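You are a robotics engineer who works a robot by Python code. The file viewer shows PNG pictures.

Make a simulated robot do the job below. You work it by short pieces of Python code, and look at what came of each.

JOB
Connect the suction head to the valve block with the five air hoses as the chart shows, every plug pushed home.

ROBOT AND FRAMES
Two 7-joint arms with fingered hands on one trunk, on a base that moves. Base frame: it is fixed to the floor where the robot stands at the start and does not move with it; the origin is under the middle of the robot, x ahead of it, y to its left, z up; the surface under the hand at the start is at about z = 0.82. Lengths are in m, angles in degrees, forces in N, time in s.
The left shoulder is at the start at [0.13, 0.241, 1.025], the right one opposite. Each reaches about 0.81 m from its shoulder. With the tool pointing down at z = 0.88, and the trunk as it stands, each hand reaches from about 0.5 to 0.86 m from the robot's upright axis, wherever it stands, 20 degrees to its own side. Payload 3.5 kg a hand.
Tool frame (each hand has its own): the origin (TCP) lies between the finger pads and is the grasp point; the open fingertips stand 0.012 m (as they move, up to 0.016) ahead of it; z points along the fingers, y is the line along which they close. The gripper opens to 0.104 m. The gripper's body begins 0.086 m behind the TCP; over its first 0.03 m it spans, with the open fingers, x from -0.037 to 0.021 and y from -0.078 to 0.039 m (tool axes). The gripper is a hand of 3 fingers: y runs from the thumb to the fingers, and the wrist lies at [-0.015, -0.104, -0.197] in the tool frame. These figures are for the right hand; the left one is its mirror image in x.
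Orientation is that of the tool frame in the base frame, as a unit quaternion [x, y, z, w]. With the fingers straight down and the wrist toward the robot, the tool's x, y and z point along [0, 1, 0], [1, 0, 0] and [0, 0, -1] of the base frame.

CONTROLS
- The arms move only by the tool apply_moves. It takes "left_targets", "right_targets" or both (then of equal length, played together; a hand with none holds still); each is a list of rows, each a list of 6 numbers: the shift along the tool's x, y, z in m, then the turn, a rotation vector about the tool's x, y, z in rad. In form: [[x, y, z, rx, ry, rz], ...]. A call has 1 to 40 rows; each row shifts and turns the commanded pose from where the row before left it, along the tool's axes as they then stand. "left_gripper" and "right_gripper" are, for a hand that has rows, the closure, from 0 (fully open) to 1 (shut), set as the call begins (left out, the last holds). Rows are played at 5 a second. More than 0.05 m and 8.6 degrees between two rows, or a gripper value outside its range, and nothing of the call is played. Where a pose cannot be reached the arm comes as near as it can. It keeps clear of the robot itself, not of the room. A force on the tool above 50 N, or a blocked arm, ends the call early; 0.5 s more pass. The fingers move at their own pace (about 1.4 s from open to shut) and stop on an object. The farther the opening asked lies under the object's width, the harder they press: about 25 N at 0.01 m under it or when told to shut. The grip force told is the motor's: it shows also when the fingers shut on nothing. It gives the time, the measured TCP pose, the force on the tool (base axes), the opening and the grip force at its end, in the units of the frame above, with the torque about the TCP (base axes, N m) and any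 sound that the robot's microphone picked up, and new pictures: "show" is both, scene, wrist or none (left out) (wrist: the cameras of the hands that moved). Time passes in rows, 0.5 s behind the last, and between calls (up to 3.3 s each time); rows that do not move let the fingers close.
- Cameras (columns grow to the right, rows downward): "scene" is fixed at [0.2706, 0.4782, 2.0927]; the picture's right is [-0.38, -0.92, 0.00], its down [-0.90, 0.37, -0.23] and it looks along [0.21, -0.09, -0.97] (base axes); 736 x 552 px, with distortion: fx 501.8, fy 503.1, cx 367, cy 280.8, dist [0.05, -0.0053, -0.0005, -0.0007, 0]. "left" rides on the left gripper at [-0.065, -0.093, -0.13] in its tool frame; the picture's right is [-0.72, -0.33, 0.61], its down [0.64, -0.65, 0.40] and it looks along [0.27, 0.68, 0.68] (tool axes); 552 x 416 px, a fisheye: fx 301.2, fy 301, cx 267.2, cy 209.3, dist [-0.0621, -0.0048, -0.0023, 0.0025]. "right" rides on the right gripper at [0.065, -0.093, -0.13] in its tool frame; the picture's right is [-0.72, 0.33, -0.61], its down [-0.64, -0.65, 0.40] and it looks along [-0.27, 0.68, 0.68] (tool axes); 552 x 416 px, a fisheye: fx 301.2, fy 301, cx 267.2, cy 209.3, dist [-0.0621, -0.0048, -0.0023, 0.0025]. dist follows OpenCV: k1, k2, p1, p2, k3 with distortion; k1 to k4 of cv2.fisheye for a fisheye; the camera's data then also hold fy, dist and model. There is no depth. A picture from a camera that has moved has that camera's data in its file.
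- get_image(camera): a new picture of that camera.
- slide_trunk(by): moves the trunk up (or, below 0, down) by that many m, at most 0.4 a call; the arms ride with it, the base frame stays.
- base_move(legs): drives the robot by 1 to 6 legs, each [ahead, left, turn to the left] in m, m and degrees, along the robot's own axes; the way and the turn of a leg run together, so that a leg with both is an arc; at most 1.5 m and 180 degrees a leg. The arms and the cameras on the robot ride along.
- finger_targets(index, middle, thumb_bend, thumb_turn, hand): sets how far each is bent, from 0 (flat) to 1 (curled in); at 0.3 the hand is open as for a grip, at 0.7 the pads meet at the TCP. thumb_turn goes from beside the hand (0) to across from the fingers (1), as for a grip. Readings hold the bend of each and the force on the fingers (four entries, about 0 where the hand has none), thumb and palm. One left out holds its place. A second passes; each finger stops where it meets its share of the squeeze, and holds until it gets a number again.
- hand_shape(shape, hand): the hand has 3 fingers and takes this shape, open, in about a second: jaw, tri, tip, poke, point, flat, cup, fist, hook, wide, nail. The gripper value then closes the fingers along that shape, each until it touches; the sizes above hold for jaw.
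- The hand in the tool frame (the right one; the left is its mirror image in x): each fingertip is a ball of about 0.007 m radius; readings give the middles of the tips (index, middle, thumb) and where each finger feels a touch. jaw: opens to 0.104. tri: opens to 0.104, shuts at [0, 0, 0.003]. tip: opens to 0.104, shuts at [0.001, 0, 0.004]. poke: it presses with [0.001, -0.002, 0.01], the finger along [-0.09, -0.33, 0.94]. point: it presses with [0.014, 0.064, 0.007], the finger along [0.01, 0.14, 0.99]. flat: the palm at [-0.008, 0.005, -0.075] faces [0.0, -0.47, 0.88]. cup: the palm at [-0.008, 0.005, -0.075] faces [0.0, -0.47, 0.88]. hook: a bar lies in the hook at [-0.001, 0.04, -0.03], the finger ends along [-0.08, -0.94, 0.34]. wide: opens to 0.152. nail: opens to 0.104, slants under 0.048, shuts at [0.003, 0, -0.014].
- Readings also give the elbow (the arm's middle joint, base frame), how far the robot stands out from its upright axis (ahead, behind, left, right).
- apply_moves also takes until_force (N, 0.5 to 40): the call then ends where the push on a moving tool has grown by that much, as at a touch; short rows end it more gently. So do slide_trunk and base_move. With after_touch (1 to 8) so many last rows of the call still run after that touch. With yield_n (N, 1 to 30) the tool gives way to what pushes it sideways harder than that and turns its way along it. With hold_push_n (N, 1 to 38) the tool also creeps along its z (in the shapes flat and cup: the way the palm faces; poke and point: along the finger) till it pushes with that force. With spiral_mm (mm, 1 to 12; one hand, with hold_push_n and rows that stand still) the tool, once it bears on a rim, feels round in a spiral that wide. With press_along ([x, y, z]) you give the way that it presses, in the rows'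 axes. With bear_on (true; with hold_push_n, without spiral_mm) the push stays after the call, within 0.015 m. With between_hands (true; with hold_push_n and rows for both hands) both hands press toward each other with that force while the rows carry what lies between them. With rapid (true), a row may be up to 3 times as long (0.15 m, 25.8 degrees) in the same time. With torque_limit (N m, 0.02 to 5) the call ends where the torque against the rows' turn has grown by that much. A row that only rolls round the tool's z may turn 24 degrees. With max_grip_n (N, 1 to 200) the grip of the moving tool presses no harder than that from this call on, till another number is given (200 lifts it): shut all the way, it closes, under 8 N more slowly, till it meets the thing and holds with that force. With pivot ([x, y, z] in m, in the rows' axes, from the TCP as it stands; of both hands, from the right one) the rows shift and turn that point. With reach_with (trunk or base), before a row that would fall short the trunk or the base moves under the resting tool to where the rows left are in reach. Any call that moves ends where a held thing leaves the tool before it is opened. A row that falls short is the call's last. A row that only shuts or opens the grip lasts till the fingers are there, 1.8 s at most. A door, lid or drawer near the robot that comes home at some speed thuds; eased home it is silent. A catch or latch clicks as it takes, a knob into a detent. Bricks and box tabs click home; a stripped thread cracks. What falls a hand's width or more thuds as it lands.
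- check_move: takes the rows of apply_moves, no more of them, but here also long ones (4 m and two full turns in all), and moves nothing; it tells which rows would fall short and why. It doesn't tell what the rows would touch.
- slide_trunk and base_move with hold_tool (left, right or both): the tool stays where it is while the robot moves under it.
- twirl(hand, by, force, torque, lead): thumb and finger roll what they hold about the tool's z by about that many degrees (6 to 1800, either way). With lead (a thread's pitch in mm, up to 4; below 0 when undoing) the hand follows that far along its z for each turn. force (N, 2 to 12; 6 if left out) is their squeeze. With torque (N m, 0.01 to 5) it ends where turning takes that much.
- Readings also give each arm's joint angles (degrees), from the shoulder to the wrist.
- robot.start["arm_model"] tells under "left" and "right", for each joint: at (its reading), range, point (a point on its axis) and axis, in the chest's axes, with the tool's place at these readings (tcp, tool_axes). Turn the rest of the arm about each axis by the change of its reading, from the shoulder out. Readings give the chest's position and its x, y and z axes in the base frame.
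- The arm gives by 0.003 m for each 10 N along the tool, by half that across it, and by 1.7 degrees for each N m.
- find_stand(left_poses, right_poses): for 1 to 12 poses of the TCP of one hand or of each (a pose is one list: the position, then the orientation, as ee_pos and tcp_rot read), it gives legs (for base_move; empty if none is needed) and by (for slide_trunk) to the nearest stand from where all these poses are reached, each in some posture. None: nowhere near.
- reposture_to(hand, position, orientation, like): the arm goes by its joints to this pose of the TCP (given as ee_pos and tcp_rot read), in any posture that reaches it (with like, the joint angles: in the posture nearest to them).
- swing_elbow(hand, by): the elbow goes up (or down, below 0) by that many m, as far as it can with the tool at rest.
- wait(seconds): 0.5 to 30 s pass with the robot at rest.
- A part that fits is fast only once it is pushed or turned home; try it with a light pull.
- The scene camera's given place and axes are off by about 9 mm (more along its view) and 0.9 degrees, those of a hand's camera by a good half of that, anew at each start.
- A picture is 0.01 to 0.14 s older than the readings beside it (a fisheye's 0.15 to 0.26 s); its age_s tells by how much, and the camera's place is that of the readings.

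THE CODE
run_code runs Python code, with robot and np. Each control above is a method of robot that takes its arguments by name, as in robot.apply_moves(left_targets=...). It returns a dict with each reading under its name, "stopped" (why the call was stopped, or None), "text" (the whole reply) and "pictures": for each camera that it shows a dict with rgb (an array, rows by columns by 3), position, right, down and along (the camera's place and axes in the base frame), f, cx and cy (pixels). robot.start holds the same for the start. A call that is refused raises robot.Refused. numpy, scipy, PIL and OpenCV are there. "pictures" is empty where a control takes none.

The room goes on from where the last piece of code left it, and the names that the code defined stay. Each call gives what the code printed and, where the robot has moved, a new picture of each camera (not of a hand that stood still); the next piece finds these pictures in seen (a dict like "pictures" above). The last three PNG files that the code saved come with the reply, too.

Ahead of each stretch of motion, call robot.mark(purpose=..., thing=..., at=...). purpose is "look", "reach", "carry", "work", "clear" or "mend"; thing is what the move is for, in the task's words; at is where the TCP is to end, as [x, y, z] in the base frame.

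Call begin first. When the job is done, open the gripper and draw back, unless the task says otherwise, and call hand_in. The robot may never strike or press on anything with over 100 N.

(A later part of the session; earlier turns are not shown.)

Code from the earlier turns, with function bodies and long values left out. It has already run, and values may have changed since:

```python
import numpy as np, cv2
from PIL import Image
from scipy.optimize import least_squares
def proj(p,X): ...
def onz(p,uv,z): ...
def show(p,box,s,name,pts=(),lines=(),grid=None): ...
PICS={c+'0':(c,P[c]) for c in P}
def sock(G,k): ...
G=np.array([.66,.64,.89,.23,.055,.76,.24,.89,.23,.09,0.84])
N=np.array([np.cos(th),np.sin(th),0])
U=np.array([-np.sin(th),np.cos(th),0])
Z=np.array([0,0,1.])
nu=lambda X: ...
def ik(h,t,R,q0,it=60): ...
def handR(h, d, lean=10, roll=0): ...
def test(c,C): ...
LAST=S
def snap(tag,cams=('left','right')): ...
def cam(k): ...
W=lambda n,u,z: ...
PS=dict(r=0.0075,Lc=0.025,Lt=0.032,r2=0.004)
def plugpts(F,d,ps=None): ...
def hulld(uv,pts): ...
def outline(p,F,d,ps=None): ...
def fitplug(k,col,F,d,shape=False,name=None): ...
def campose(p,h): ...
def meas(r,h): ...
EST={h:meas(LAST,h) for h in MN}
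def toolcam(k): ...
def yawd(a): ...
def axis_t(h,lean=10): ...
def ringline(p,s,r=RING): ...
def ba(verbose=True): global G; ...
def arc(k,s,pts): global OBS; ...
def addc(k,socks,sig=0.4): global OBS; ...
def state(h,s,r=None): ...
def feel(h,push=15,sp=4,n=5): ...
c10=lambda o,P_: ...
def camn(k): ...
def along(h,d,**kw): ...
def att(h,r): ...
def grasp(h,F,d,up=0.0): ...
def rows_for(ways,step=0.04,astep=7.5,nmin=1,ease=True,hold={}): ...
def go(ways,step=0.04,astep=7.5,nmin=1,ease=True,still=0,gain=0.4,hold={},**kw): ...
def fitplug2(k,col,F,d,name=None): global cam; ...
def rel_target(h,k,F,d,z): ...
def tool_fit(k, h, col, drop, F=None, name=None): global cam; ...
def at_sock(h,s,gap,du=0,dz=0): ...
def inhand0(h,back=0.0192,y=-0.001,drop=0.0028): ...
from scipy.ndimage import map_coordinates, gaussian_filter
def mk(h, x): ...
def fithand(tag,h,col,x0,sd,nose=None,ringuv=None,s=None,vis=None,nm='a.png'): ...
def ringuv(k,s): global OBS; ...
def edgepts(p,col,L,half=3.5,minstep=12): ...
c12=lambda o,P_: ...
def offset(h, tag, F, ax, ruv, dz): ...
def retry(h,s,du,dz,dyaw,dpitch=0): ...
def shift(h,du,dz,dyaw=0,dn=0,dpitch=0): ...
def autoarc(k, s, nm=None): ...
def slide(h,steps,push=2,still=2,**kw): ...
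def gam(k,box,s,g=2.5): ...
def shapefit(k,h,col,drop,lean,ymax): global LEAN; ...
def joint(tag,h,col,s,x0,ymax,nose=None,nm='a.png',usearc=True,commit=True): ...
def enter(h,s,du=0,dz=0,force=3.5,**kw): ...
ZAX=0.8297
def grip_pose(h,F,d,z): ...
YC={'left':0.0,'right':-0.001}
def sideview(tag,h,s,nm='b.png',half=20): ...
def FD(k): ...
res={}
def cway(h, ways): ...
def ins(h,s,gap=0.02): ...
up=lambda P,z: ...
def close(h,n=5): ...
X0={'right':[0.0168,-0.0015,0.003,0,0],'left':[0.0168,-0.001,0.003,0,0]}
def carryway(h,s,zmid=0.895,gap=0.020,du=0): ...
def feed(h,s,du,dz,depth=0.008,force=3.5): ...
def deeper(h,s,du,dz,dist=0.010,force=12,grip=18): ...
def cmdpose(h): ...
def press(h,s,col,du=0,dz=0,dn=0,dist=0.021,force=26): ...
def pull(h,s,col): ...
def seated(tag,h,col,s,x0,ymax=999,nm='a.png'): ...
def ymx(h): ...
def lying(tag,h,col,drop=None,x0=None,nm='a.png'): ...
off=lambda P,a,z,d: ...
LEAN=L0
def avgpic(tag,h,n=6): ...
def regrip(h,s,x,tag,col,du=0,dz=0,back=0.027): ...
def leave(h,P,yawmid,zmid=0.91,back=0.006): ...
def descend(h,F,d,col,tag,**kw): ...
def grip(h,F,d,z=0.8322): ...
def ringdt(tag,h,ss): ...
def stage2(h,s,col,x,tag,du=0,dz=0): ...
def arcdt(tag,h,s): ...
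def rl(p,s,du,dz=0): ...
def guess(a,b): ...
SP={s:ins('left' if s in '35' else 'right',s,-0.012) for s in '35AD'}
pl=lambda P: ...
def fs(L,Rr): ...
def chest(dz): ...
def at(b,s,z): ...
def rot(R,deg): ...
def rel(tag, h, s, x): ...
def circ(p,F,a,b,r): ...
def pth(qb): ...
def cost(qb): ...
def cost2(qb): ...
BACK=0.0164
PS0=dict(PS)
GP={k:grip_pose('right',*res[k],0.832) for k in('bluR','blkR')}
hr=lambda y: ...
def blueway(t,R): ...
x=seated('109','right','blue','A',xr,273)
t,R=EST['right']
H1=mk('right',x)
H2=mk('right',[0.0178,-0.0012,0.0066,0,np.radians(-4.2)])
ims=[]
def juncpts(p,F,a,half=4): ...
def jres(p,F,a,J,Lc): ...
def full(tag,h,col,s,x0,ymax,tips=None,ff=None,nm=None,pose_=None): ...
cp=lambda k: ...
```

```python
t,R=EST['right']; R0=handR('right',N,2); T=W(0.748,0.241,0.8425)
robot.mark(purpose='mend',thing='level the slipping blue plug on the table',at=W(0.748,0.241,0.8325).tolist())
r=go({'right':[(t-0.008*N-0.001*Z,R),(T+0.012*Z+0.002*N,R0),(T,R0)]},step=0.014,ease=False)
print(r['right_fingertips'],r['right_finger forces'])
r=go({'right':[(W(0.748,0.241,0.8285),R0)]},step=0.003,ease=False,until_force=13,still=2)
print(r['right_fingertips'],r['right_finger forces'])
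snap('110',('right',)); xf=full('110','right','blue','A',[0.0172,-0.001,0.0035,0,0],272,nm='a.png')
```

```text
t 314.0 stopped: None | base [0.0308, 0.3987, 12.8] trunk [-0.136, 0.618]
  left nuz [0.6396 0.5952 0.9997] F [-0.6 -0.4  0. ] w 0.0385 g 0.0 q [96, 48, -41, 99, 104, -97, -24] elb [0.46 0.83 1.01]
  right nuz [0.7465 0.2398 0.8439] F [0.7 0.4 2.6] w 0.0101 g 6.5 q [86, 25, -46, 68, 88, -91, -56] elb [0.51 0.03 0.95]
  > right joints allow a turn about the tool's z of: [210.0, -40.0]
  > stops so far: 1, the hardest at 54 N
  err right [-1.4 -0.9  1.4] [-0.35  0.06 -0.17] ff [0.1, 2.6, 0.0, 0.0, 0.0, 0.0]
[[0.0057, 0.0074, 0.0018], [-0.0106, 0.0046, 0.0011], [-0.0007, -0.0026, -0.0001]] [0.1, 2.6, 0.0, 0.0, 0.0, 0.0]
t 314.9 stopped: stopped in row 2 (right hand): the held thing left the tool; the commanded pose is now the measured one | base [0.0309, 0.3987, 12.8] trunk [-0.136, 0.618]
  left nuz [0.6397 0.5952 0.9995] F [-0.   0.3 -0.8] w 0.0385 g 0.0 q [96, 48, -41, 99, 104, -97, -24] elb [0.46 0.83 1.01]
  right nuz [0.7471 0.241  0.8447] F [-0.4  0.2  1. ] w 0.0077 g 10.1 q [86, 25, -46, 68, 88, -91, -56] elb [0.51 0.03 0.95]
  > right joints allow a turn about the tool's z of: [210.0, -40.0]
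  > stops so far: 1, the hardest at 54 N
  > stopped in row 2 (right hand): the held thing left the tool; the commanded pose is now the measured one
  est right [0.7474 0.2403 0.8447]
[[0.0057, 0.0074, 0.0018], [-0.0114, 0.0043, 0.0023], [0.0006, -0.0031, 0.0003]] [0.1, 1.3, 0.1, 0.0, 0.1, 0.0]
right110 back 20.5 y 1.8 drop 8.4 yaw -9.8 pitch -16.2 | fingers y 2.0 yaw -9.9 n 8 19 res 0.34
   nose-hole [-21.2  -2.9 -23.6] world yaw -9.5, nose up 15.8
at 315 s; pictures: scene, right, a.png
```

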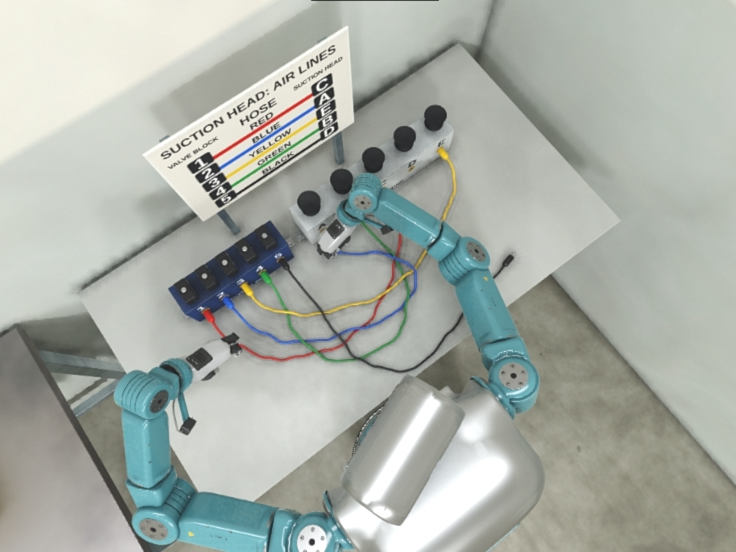

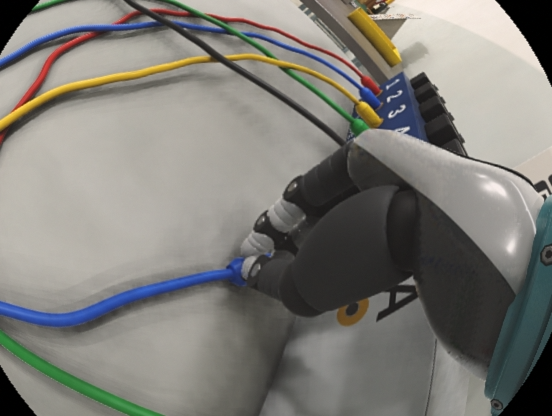

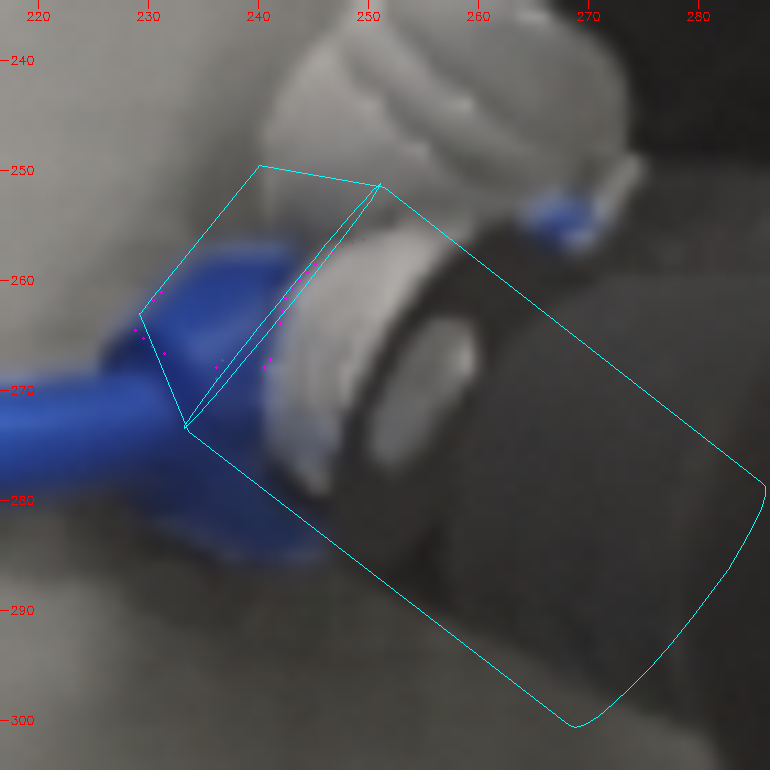

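```python
t,R=EST['right']; T=W(0.742,0.243,0.856)
robot.mark(purpose='mend',thing='blue plug, to grip it anew',at=T.tolist())
r=go({'right':[(t+0.005*Z,R),(T,handR('right',yawd(18),2))]},step=0.006,astep=6,ease=False,right_gripper=0.64,still=2)
snap('111',('right','scene','left')); Image.fromarray(np.hstack([gam('right111',(170,190,330,350),5,1.3),gam('scene111',(295,210,375,290),10,1.1)])).save('a.png')
```

```text
t 316.9 stopped: None | base [0.0309, 0.3987, 12.8] trunk [-0.136, 0.618]
  left nuz [0.6398 0.5952 0.9997] F [-1.   0.2  0.7] w 0.0385 g 0.1 q [96, 48, -41, 99, 104, -97, -24] elb [0.46 0.83 1.01]
  right nuz [0.7419 0.2429 0.8566] F [ 0.1 -0.  -0.6] w 0.0355 g 0.0 q [91, 20, -47, 56, 92, -101, -74] elb [0.53 0.06 0.97]
  > right joints allow a turn about the tool's z of: [230.0, -30.0]
  > stops so far: 1, the hardest at 54 N
  err right [ 0.1  0.1 -0.3] [-0.14 -0.16  0.02] ff [0.0, 0.1, 0.0, 0.1, 0.0, 0.1]
at 317 s; pictures: scene, right, a.png
```

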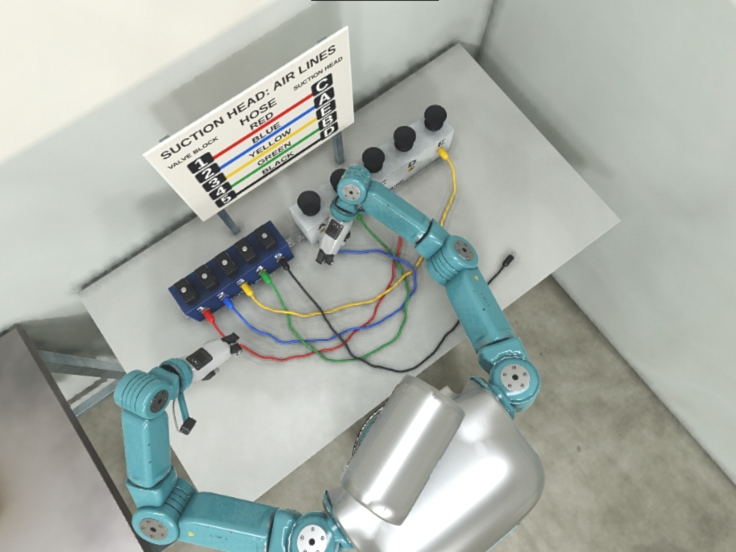

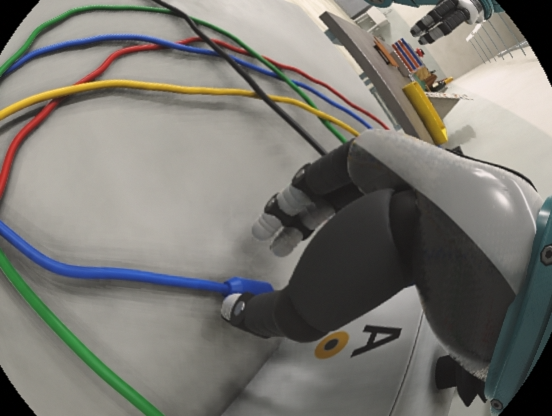

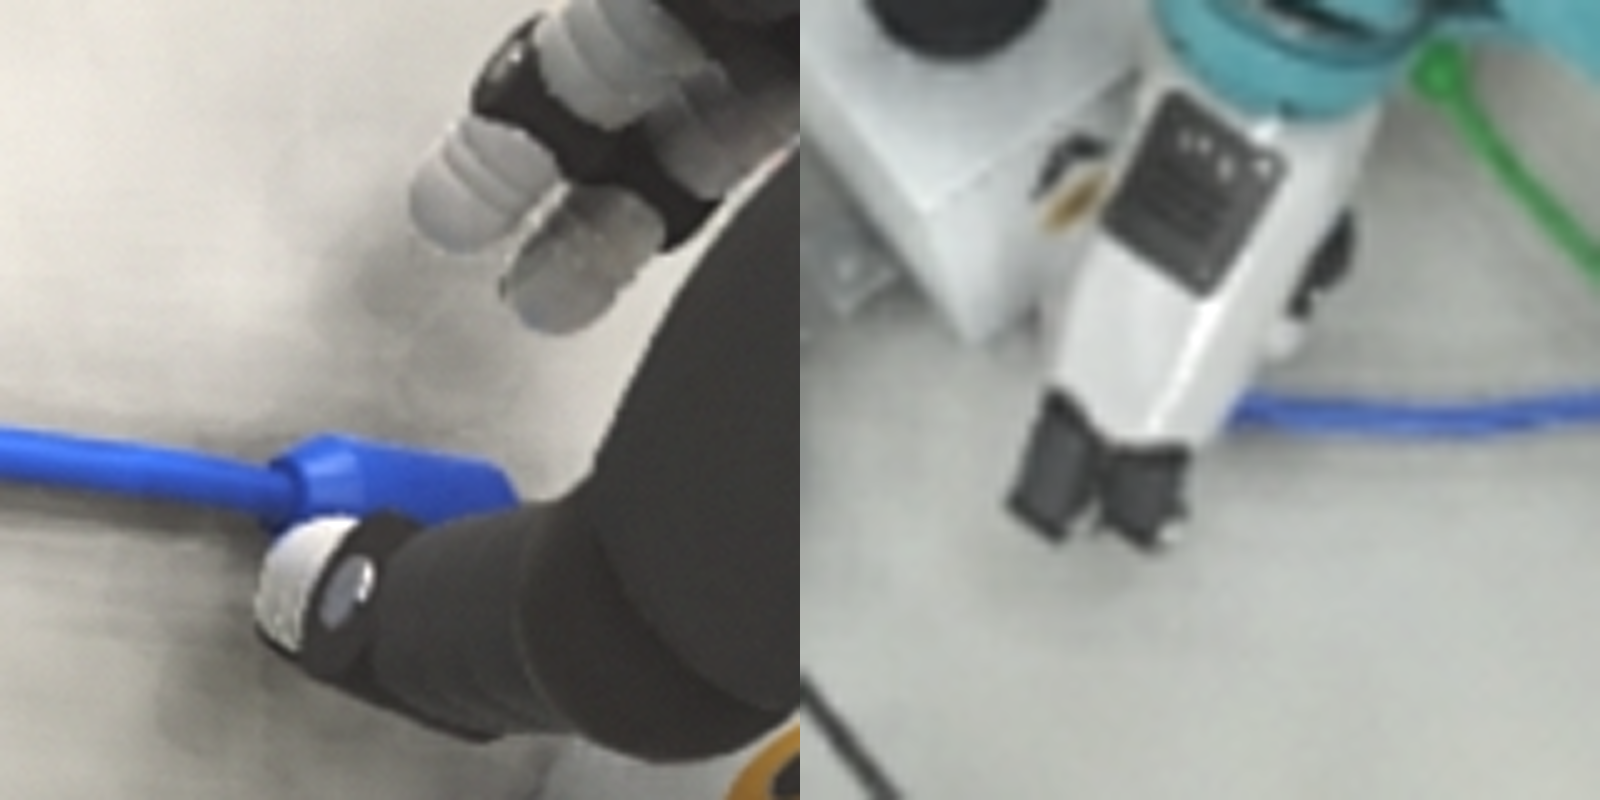

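```python
F,d,_=lying('111','right','blue',x0=[0.021,-0.012,np.radians(33)]); print(nu(F),np.degrees(np.arctan2(d@U,d@N)))
ringuv('right111','A'); e=ringdt('111','right','A')
sc=cam('scene111'); print('cup A top',nu(onz(sc,np.array([309.,203.]),0.98)),nu(onz(sc,np.array([315.,214.]),0.98)))
c1=np.array(LAST['chest position']); C1=np.array(LAST['chest axes']).T
ctr=F-d*0.0165
for yw in(18,25,32,40,50):
    R=handR('right',yawd(yw),2); t=ctr.copy(); t[2]=0.832
    q,e_,m,el=ik('right',C1.T@(t-c1),C1.T@R,LAST['right_joint angles'])
    box=[nu(t+R@[x_,y_,z_]).round(3) for x_,y_,z_ in((-0.028,-0.068,-0.086),(-0.037,-0.078,-0.116),(-0.015,-0.104,-0.197))]
    print(yw,q.round(),round(m),round(e_,4),box)
```

```text
right111 back 16.2 side -12.9 yaw 45.4 (drop 26.2) 0.62 31
[0.7533 0.2452 0.8297] 63.448378088738515
right111 A [ 2.9 -1. ]
right111 A [ 2.9 -1. ]
dt [-0.6 -1.1 -1.6] res [-3.64  1.  ] [-0.18  0.05]
cup A top [0.8358 0.2419 0.98  ] [0.8049 0.2463 0.98  ]
18 [ 97.  25. -67.  54. 108. -91. -80.] 24 0.0 [array([0.791, 0.174, 0.919]), array([0.801, 0.166, 0.949]), array([0.786, 0.134, 1.029])]
25 [ 99.  22. -70.  47. 110. -95. -88.] 20 0.0 [array([0.797, 0.179, 0.919]), array([0.809, 0.174, 0.949]), array([0.797, 0.14 , 1.029])]
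32 [ 101.   18.  -72.   40.  110. -100.  -97.] 15 0.0 [array([0.803, 0.186, 0.919]), array([0.815, 0.182, 0.949]), array([0.808, 0.147, 1.029])]
40 [ 102.   12.  -73.   28.  109. -106. -109.] 9 0.0 [array([0.809, 0.194, 0.919]), array([0.821, 0.192, 0.949]), array([0.819, 0.156, 1.029])]
50 [ 104.    5.  -70.   18.  102. -113. -122.] 2 0.0059 [array([0.814, 0.206, 0.919]), array([0.827, 0.206, 0.949]), array([0.831, 0.17 , 1.029])]
at 317 s; pictures: a.png
```

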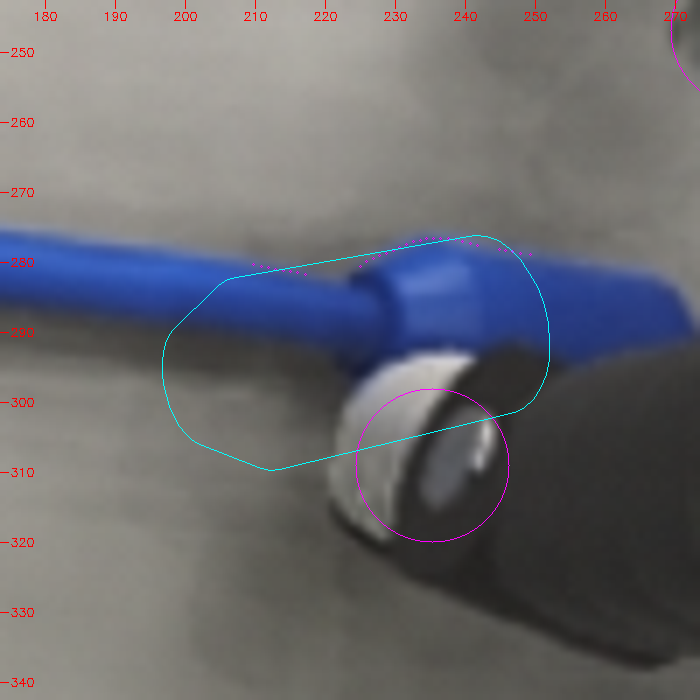

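```python
p=cam('right111'); A_,B_=onz(p,np.array([268.,296.]),ZAX),onz(p,np.array([226.,289.]),ZAX); dd=(A_-B_)/np.linalg.norm(A_-B_)
t,R=EST['right']; Ft=R.T@(B_+dd*0.031-t); at_=R.T@dd; yw=np.arctan2(at_[1],-at_[0]); bk=-Ft[0]/np.cos(yw); print(np.degrees(yw),bk,Ft)
F,d,_=lying('111','right','blue',x0=[bk,Ft[1]-bk*np.sin(yw),yw]); print(nu(F),np.degrees(np.arctan2(d@U,d@N)))
def sockoff(k,s,uv,pose_=None):
    p=toolcam(k); t,R=pose_ or cp(k); S_=(sock(G,s)-t)@R; J=np.array([(proj(p,S_+0.001*(R.T@v))-proj(p,S_)) for v in(N,U,Z)]).T; d=uv-proj(p,S_)
    print(k,s,'px',d.round(2),[(n_,np.linalg.solve(J[:,1:],d-J[:,0]*n_).round(2).tolist()) for n_ in(-1,0,1)])
for k,ps in(('right111',None),('right111',EST['right']),('right110',None),('right110',(W(0.7474,0.2403,0.8447),cp('right110')[1]))):
    sockoff(k,'A',autoarc(k,'A','b.png' if k=='right111' else 'c.png'),ps)
sockoff('right78','E',autoarc('right78','E'))
```

```text
26.75454881564134 0.03076726090516548 [-0.0275  0.0046  0.0272]
right111 back 31.2 side -9.1 yaw 28.5 (drop 26.2) 0.09 55
[0.7664 0.257  0.8297] 46.46493825852665
right111 A ring shift [ 2.03 -0.9 ] 58
right111 A px [ 2.03 -0.9 ] [(-1, [-0.47, 2.33]), (0, [0.59, 1.19]), (1, [1.64, 0.05])]
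right111 A ring shift [ 2.03 -0.9 ] 58
right111 A px [ 2.82 -0.92] [(-1, [-0.54, 2.96]), (0, [0.52, 1.81]), (1, [1.58, 0.66])]
right110 A ring shift [ 2.84 -0.6 ] 58
right110 A px [ 2.84 -0.6 ] [(-1, [-0.76, 2.89]), (0, [-0.03, 2.07]), (1, [0.7, 1.24])]
right110 A ring shift [ 2.84 -0.6 ] 58
right110 A px [ 2.2  -1.58] [(-1, [0.08, 2.23]), (0, [0.8, 1.41]), (1, [1.52, 0.6])]
right78 E ring shift [-0.74  0.59] 58
right78 E px [-0.74  0.59] [(-1, [-1.02, 0.39]), (0, [-0.41, -0.54]), (1, [0.2, -1.47])]
at 317 s; pictures: a.png, b.png, c.png
```

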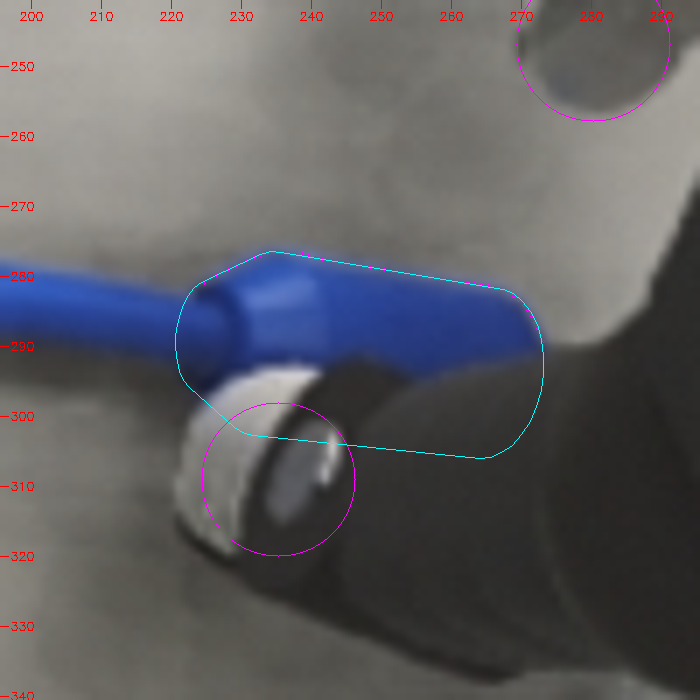

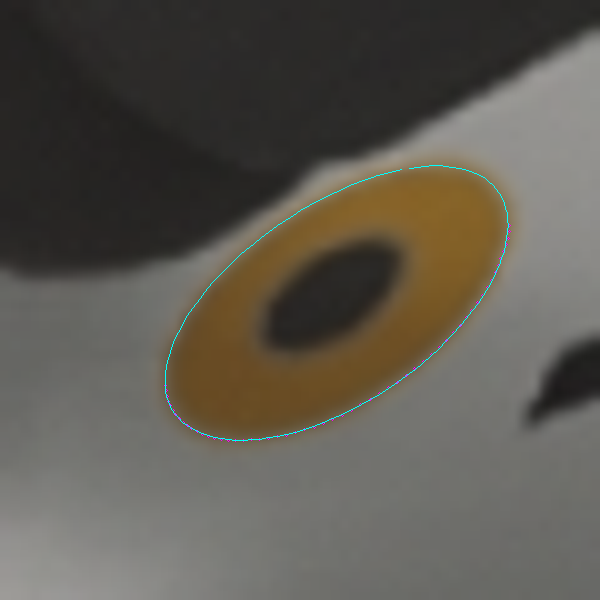

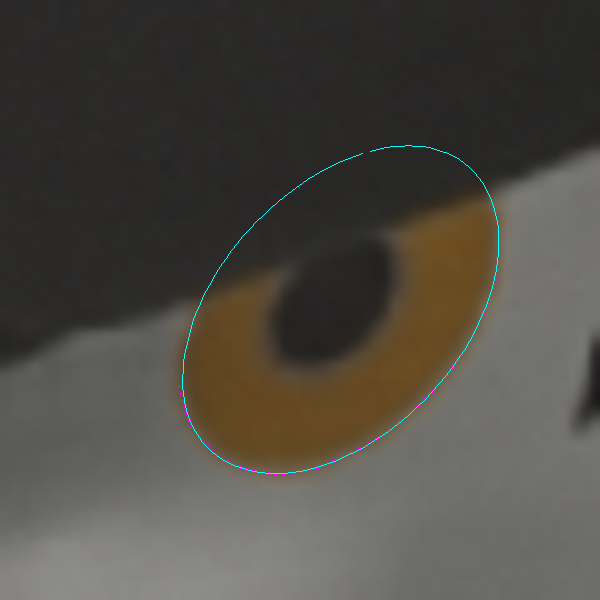

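```python
R=handR('right',yawd(18),2); T=F-0.0185*d+0.0022*R[:,1]; T[2]=0.8326
robot.mark(purpose='mend',thing='grip the blue plug anew',at=T.tolist())
r=go({'right':[(T+0.012*Z,R),(T,R)]},step=0.006,ease=False,until_force=4); print(r['right_finger forces'])
if r['right_finger forces'][5]<0.5 and nu(np.array(r['right_ee_pos']))[2]<0.8355:
    t,R=EST['right']; R2=handR('right',yawd(10),2)
    r=go({'right':[(t-0.0018*R[:,1],R2)]},step=0.002,astep=3,ease=False,hold={'right':2},still=2,right_gripper=0.83,max_grip_n=10); print(r['right_fingertips'],r['right_finger forces'])
snap('112',('right',)); x=seated('112','right','blue','A',[0.0175,-0.001,0.003,0.08,0],276)
```

```text
t 318.5 stopped: None | base [0.0309, 0.3987, 12.8] trunk [-0.136, 0.618]
  left nuz [0.6397 0.5952 0.9996] F [ 0.4 -0.3 -0.4] w 0.0385 g 0.0 q [96, 48, -41, 99, 104, -97, -24] elb [0.46 0.83 1.01]
  right nuz [0.7531 0.2449 0.8331] F [-0.8  0.3  0.8] w 0.0355 g 0.0 q [90, 18, -48, 50, 90, -99, -79] elb [0.53 0.07 0.97]
  > right joints allow a turn about the tool's z of: [230.0, -20.0]
  > stops so far: 1, the hardest at 54 N
  err right [ 0.1 -0.5  0.6] [-0.17 -0.15 -0.12] ff [0.3, 0.0, 0.0, 0.0, 0.1, 0.0]
[0.3, 0.0, 0.0, 0.0, 0.1, 0.0]
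t 320.7 stopped: None | base [0.0309, 0.3987, 12.8] trunk [-0.136, 0.618]
  left nuz [0.6398 0.5952 0.9996] F [-0.6 -0.5 -0.8] w 0.0385 g 0.1 q [96, 48, -41, 99, 104, -97, -24] elb [0.46 0.83 1.01]
  right nuz [0.7523 0.2436 0.8333] F [-0.1 -0.1  1.5] w 0.0167 g 2.4 q [88, 20, -46, 57, 89, -96, -70] elb [0.52 0.06 0.96]
  > right joints allow a turn about the tool's z of: [220.0, -30.0]
  > stops so far: 1, the hardest at 54 N
  err right [-0.9 -0.  -0.5] [-0.08  0.19  0.39] ff [0.7, 1.2, 0.1, 0.0, 2.5, 0.0]
[[0.0059, 0.0134, 0.0031], [-0.0118, 0.0174, 0.0031], [-0.0003, -0.0148, 0.0028]] [0.7, 1.2, 0.1, 0.0, 2.5, 0.0]
right112 back 17.1 y 1.4 drop 2.4 yaw 8.8 pitch 0.8 n 85 res 0.14
   front-socket [-33.2  11.6 -39.7] world yaw 18.6, nose up -0.8
at 321 s; pictures: scene, right, a.png
```

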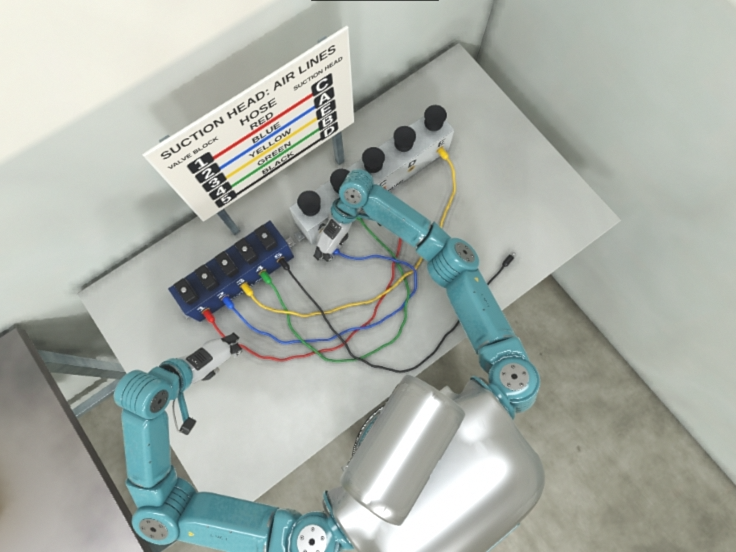

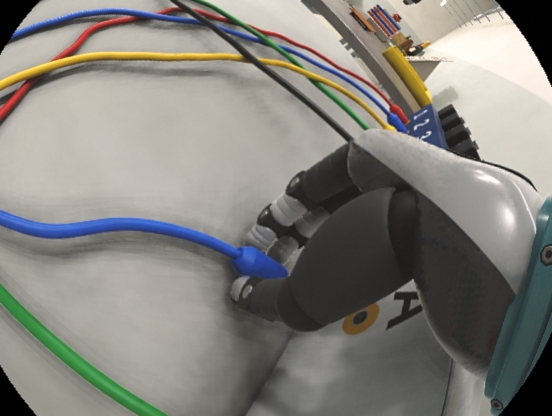

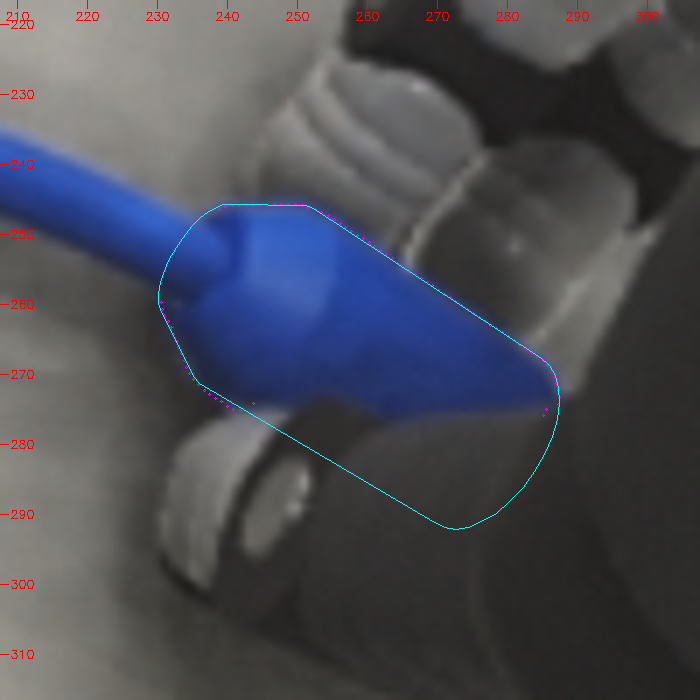

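```python
t,R=EST['right']; T=W(0.753,0.2415,0.8327)
r=go({'right':[(T,handR('right',yawd(-4),2))]},step=0.003,astep=5,ease=False,hold={'right':2},still=1,right_gripper=1,max_grip_n=13); print(r['right_fingertips'],r['right_finger forces'])
snap('113',('right',)); xf=full('113','right','blue','A',[0.017,0.0005,0.003,0.1,0],273,nm='a.png'); sockoff('right113','A',autoarc('right113','A'),EST['right'])
```

```text
t 326.2 stopped: None | base [0.0309, 0.3987, 12.8] trunk [-0.136, 0.618]
  left nuz [0.6398 0.5952 0.9996] F [-0.8 -0.6  1. ] w 0.0385 g 0.1 q [96, 48, -41, 99, 104, -97, -24] elb [0.46 0.83 1.01]
  right nuz [0.7531 0.2412 0.8321] F [0.2 1.  0.1] w 0.0162 g 9.3 q [84, 25, -45, 69, 85, -88, -53] elb [0.51 0.03 0.94]
  > right joints allow a turn about the tool's z of: [210.0, -40.0]
  > stops so far: 1, the hardest at 54 N
  err right [ 0.7  0.7 -0.6] [ 0.07 -0.06 -0.29] ff [3.7, 3.1, 0.0, 0.0, 6.7, 0.0]
[[0.0063, 0.0114, 0.0033], [-0.0111, 0.0143, 0.0024], [-0.001, -0.013, 0.002]] [3.7, 3.1, 0.0, 0.0, 6.7, 0.0]
right113 back 15.1 y 0.3 drop -1.4 yaw 6.2 pitch -1.9 | fingers y 0.1 yaw 9.5 n 43 14 res 0.63
   nose-hole [-19.    4.  -34.7] world yaw 2.1, nose up 1.9
right113 A ring shift [ 3.29 -3.38] 40
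right113 A px [ 2.76 -2.45] [(-1, [0.48, 2.41]), (0, [1.16, 1.7]), (1, [1.83, 0.99])]
at 327 s; pictures: scene, right, a.png
```

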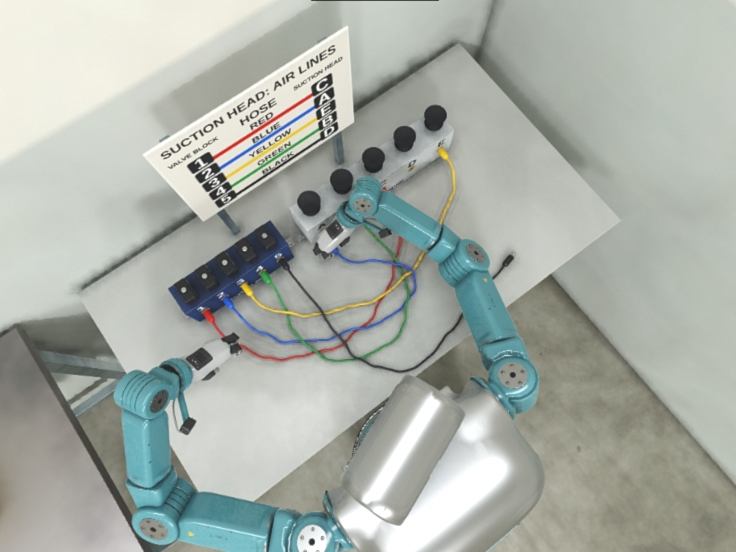

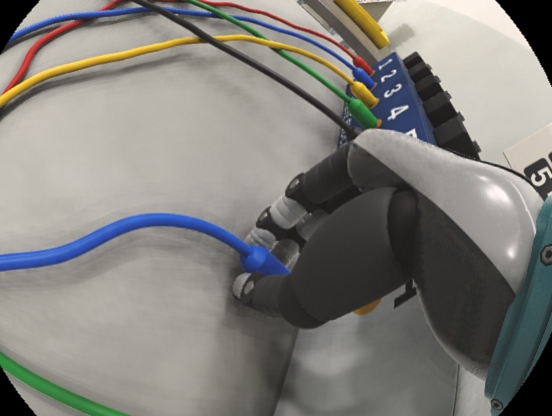

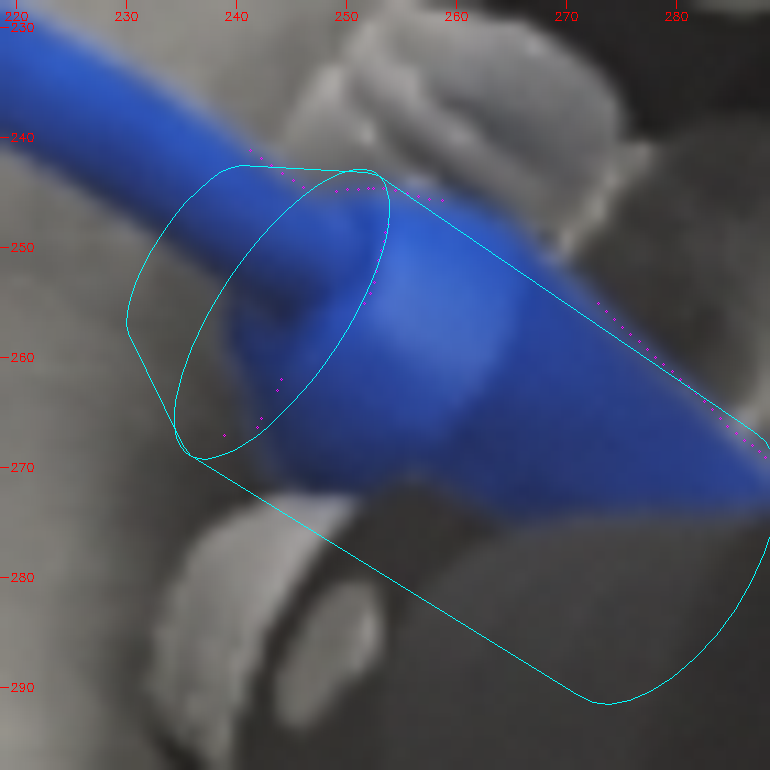

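```python
xf=full('113','right','blue','A',[0.021,0.0005,0.0005,0.1,0.1],272,nm='a.png')
xf=full('113','right','blue','A',xf,272,nm='a.png')
full('112','right','blue','A',[0.017,0.0005,0.002,0.15,0.05],274,[[0.0059,0.0134,0.0031],[-0.0118,0.0174,0.0031],[-0.0003,-0.0148,0.0028]],[0.7,1.2],pose_=cp('right112'),nm='b.png')
```

```text
right113 back 18.7 y 0.2 drop -3.3 yaw 9.1 pitch 12.3 | fingers y 0.1 yaw 9.5 n 68 19 res 0.13
   nose-hole [-16.2   5.8 -41. ] world yaw 4.9, nose up -12.0
right113 back 18.7 y 0.2 drop -3.3 yaw 9.1 pitch 12.3 | fingers y 0.1 yaw 9.5 n 68 19 res 0.13
   nose-hole [-16.2   5.8 -41. ] world yaw 4.9, nose up -12.0
right112 back 16.2 y 0.2 drop 0.5 yaw 12.5 pitch 6.4 | fingers y 0.4 yaw 13.7 n 76 17 res 0.12
   nose-hole [-21.   17.  -42.3] world yaw 22.2, nose up -6.4
at 327 s; pictures: a.png, b.png
```

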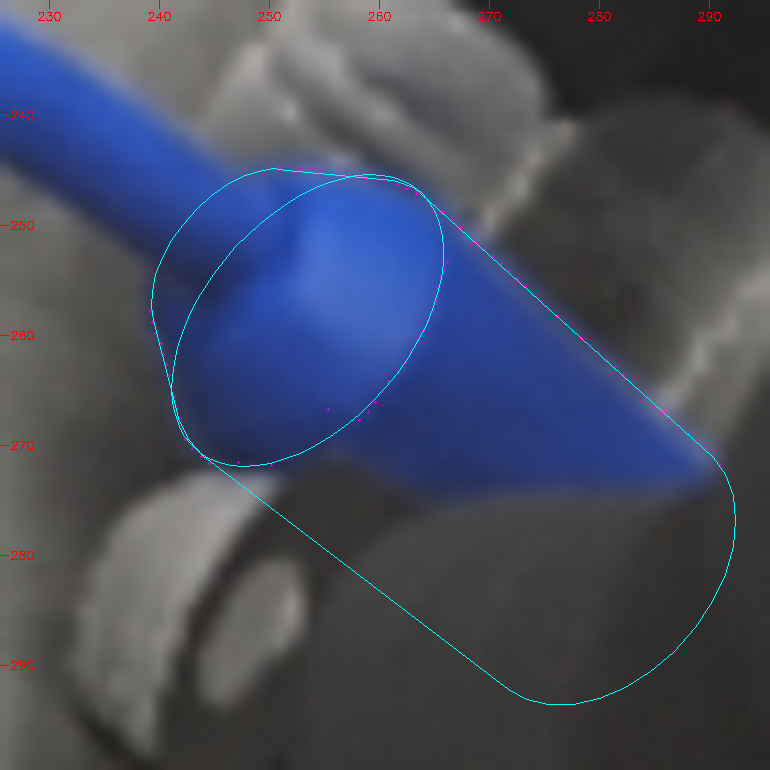

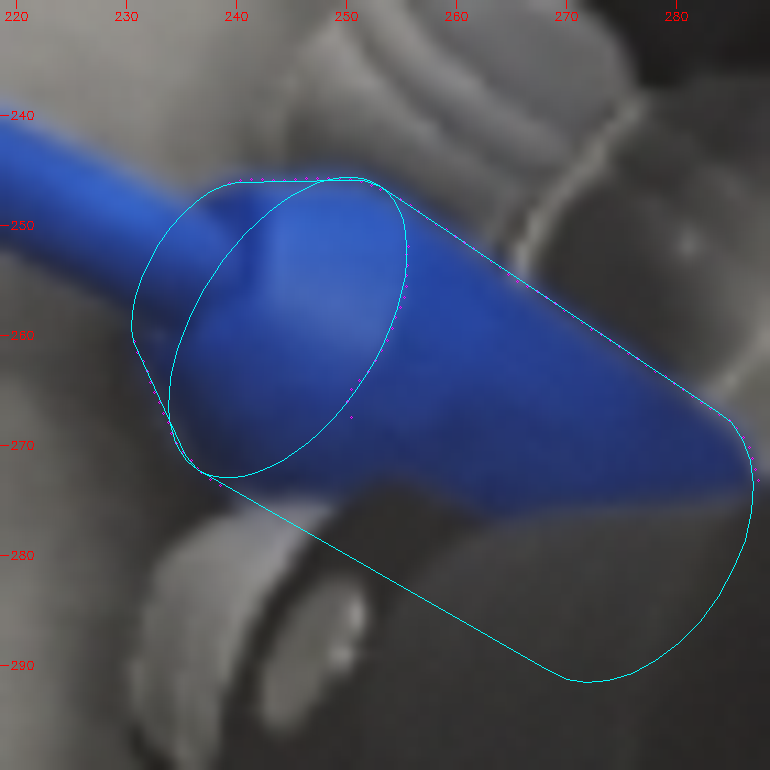

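```python
c1=np.array(LAST['chest position']); C1=np.array(LAST['chest axes']).T; b=nu(np.r_[LAST['robot x, y, heading'][:2],0]); print(b)
POS={'left':[('blue50',W(0.72,0.245,0.832),handR('left',yawd(50),2)),('blue70',W(0.72,0.245,0.832),handR('left',yawd(70),2)),('A',*ins('left','A',-0.012))],'right':[('D',*SP['D'])]}
for n_,u_ in((0.13,0.23),(0.13,0.19),(0.13,0.15),(0.13,0.11)): print(n_,u_); test(c1+(u_-b[1])*U+(n_-b[0])*N,C1)
```

```text
[0.1197 0.3816 0.    ]
0.13 0.23
   blue50:44 blue70:38 A:26 
   D:19 
0.13 0.19
   blue50:41 blue70:38 A:32 
   D:22 
0.13 0.15
   blue50:38 blue70:34 A:30 
   D:25 
0.13 0.11
   blue50:37 blue70:32 A:29 
   D:27
at 327 s; pictures: none, as the robot has not moved
```

```python
import inspect
r=snap('120',('scene','left','right'))
print({k:v for k,v in r.items() if k not in('pictures','text')})
from PIL import Image
sc=cam('scene120')
a=proj(sc,W(0.6,0.1,0.83)); print(a)
show(sc,(int(a[0])-170,int(a[1])-130,int(a[0])+170,int(a[1])+130),4,'a.png',grid=20)
Image.fromarray(PICS['right120'][1]['rgb']).resize((1104,832)).save('b.png')
Image.fromarray(PICS['left120'][1]['rgb']).resize((1104,832)).save('c.png')
print(POS)
```

```text
{'stopped': None, 'taken': ''}
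[412.9079 263.7996]
{'left': [('blue50', array([0.6466, 0.4004, 0.832 ]), array([[ 0.454 ,  0.8908,  0.0159],
       [ 0.8903, -0.4543,  0.0311],
       [ 0.0349,  0.    , -0.9994]])), ('blue70', array([0.6466, 0.4004, 0.832 ]), array([[ 0.1222,  0.9925,  0.0043],
       [ 0.9919, -0.1222,  0.0346],
       [ 0.0349,  0.    , -0.9994]])), ('A', array([0.7232, 0.412 , 0.8727]), array([[ 0.9739,  0.2246,  0.034 ],
       [ 0.2245, -0.9745,  0.0078],
       [ 0.0349,  0.    , -0.9994]]))], 'right': [('D', array([0.7868, 0.1357, 0.8727]), array([[-0.9739, -0.2246,  0.034 ],
       [-0.2245,  0.9745,  0.0078],
       [-0.0349,  0.    , -0.9994]]))]}
at 328 s; pictures: a.png, b.png, c.png
```

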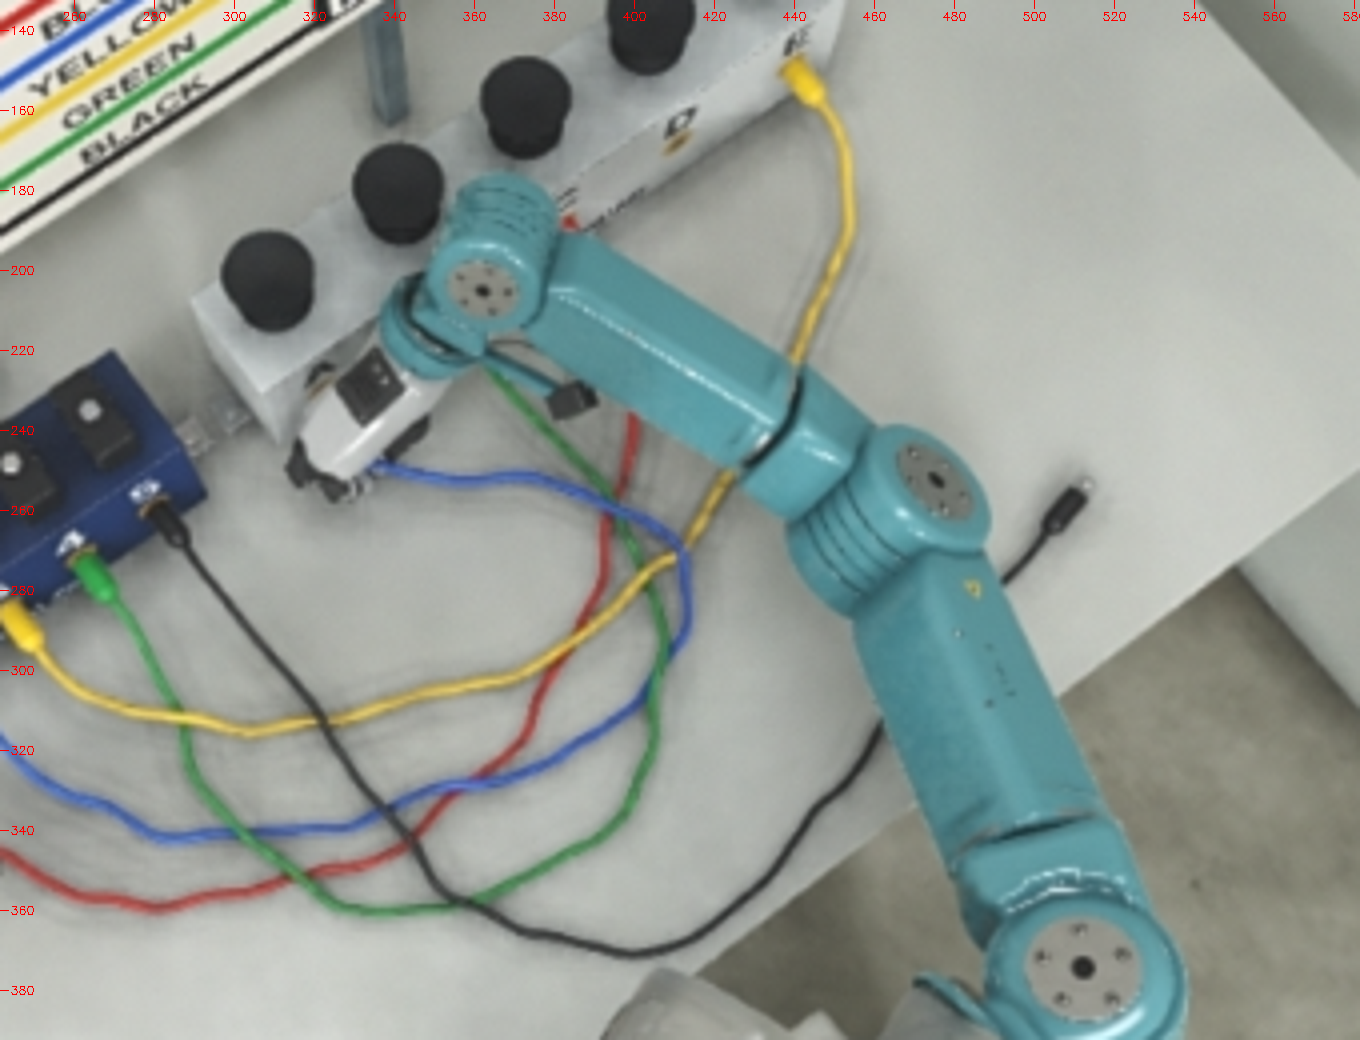

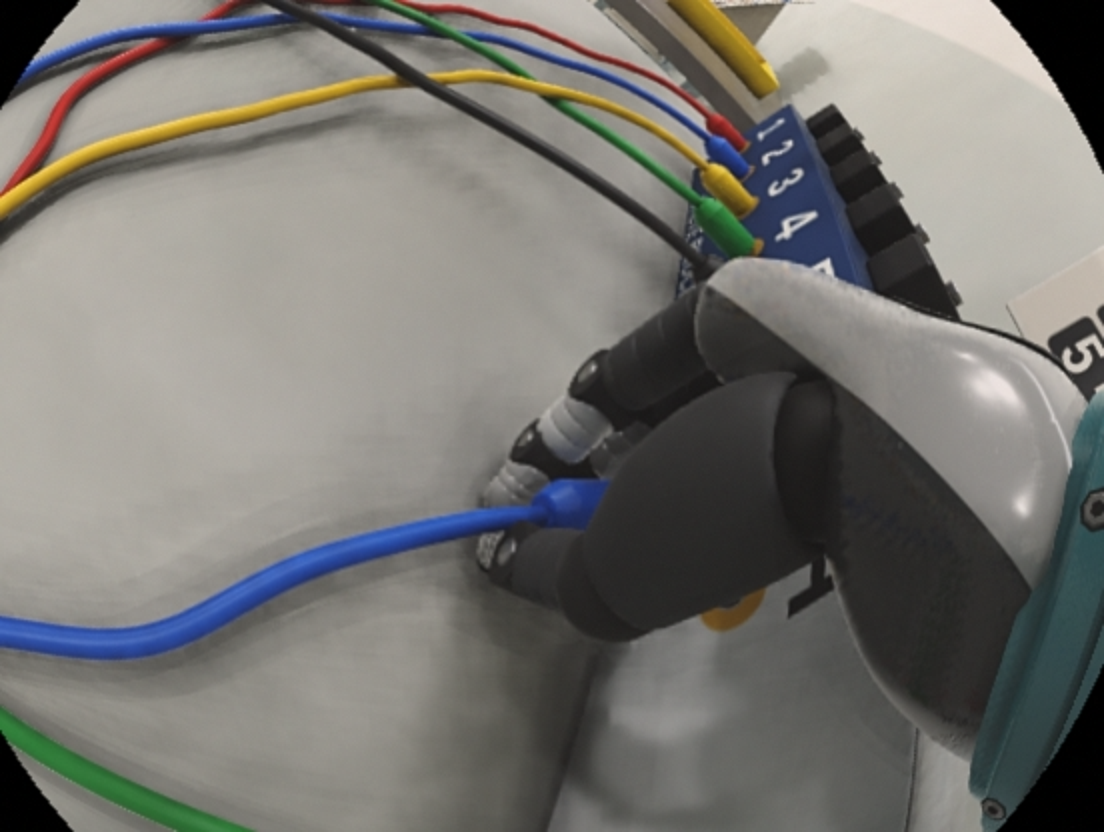

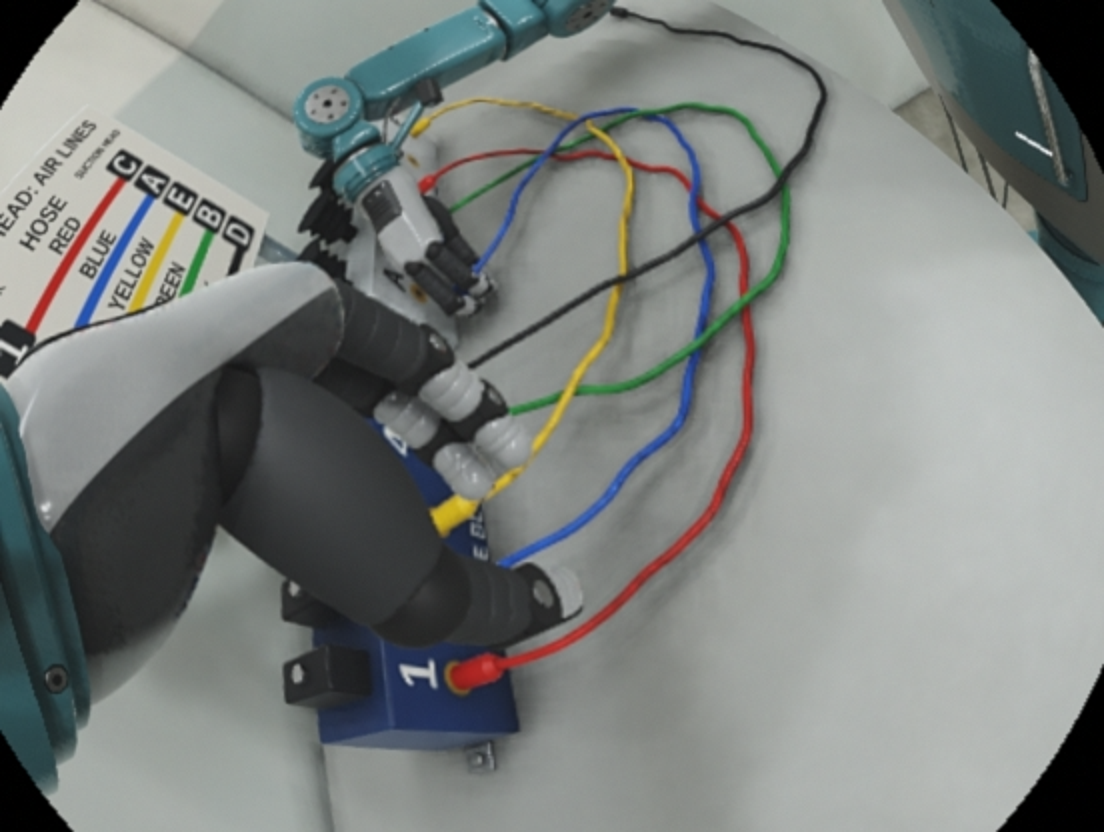

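```python
h='right'
print(nu(EST[h][0]),nu(meas(LAST,h)[0]),LAST['right_width'],LAST['right_fingertips'],LAST['right_finger forces'])
print(X0,YC,BACK,LEAN,PS,PS0)
Fb,db=guess((512,255),(503,264)); print(nu(Fb),np.degrees(np.arctan2(db@U,db@N)))
print(nu(res['blkR'][0]),np.degrees(np.arctan2(res['blkR'][1]@U,res['blkR'][1]@N)), nu(GP['blkR'][0]))
PS.update(r=0.0079,r2=0.0048)
try:
    F,d=fitplug('scene120','blk',*res['blkR'][:2],name='a.png')
except Exception as e: print(e)
PS.update(PS0)
for y in (-4,5,15,25):
    P=(W(0.72,0.25,0.8335),handR(h,yawd(y),2))
    print(y); cway(h,[P,up(P,0.03)])
```

```text
[0.7533 0.2418 0.8324] [0.7536 0.2422 0.8321] 0.0162 [[0.0063, 0.0114, 0.0033], [-0.0111, 0.0143, 0.0024], [-0.001, -0.013, 0.002]] [3.7, 3.1, 0.0, 0.0, 6.7, 0.0]
{'right': [0.0168, -0.0015, 0.003, 0, 0], 'left': [0.0168, -0.001, 0.003, 0, 0]} {'left': -0.0007, 'right': -0.001} 0.0164 2 {'r': 0.00825, 'Lc': 0.0254, 'Lt': 0.0312, 'r2': 0.005} {'r': 0.00825, 'Lc': 0.0254, 'Lt': 0.0312, 'r2': 0.005}
[ 0.4662 -0.1201  0.8297] -82.08238328480623
[ 0.4651 -0.1152  0.8294] -77.12412183381427 [ 0.4625 -0.099   0.832 ]
scene120 blk front [ 0.4654 -0.115   0.8294] yaw -77.7 rms 0.37 60 
-4
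right every row is in reach
right fingertips at the last pose, as now bent (base frame): [[0.638, 0.413, 0.86], [0.655, 0.42, 0.861], [0.647, 0.398, 0.862]]
5
right every row is in reach
right fingertips at the last pose, as now bent (base frame): [[0.637, 0.412, 0.86], [0.652, 0.421, 0.861], [0.648, 0.398, 0.862]]
15
right every row is in reach
right fingertips at the last pose, as now bent (base frame): [[0.636, 0.41, 0.86], [0.649, 0.422, 0.861], [0.649, 0.399, 0.862]]
25
right every row is in reach
right fingertips at the last pose, as now bent (base frame): [[0.635, 0.408, 0.86], [0.646, 0.422, 0.861], [0.65, 0.399, 0.862]]
at 328 s; pictures: scene, right, a.png
```

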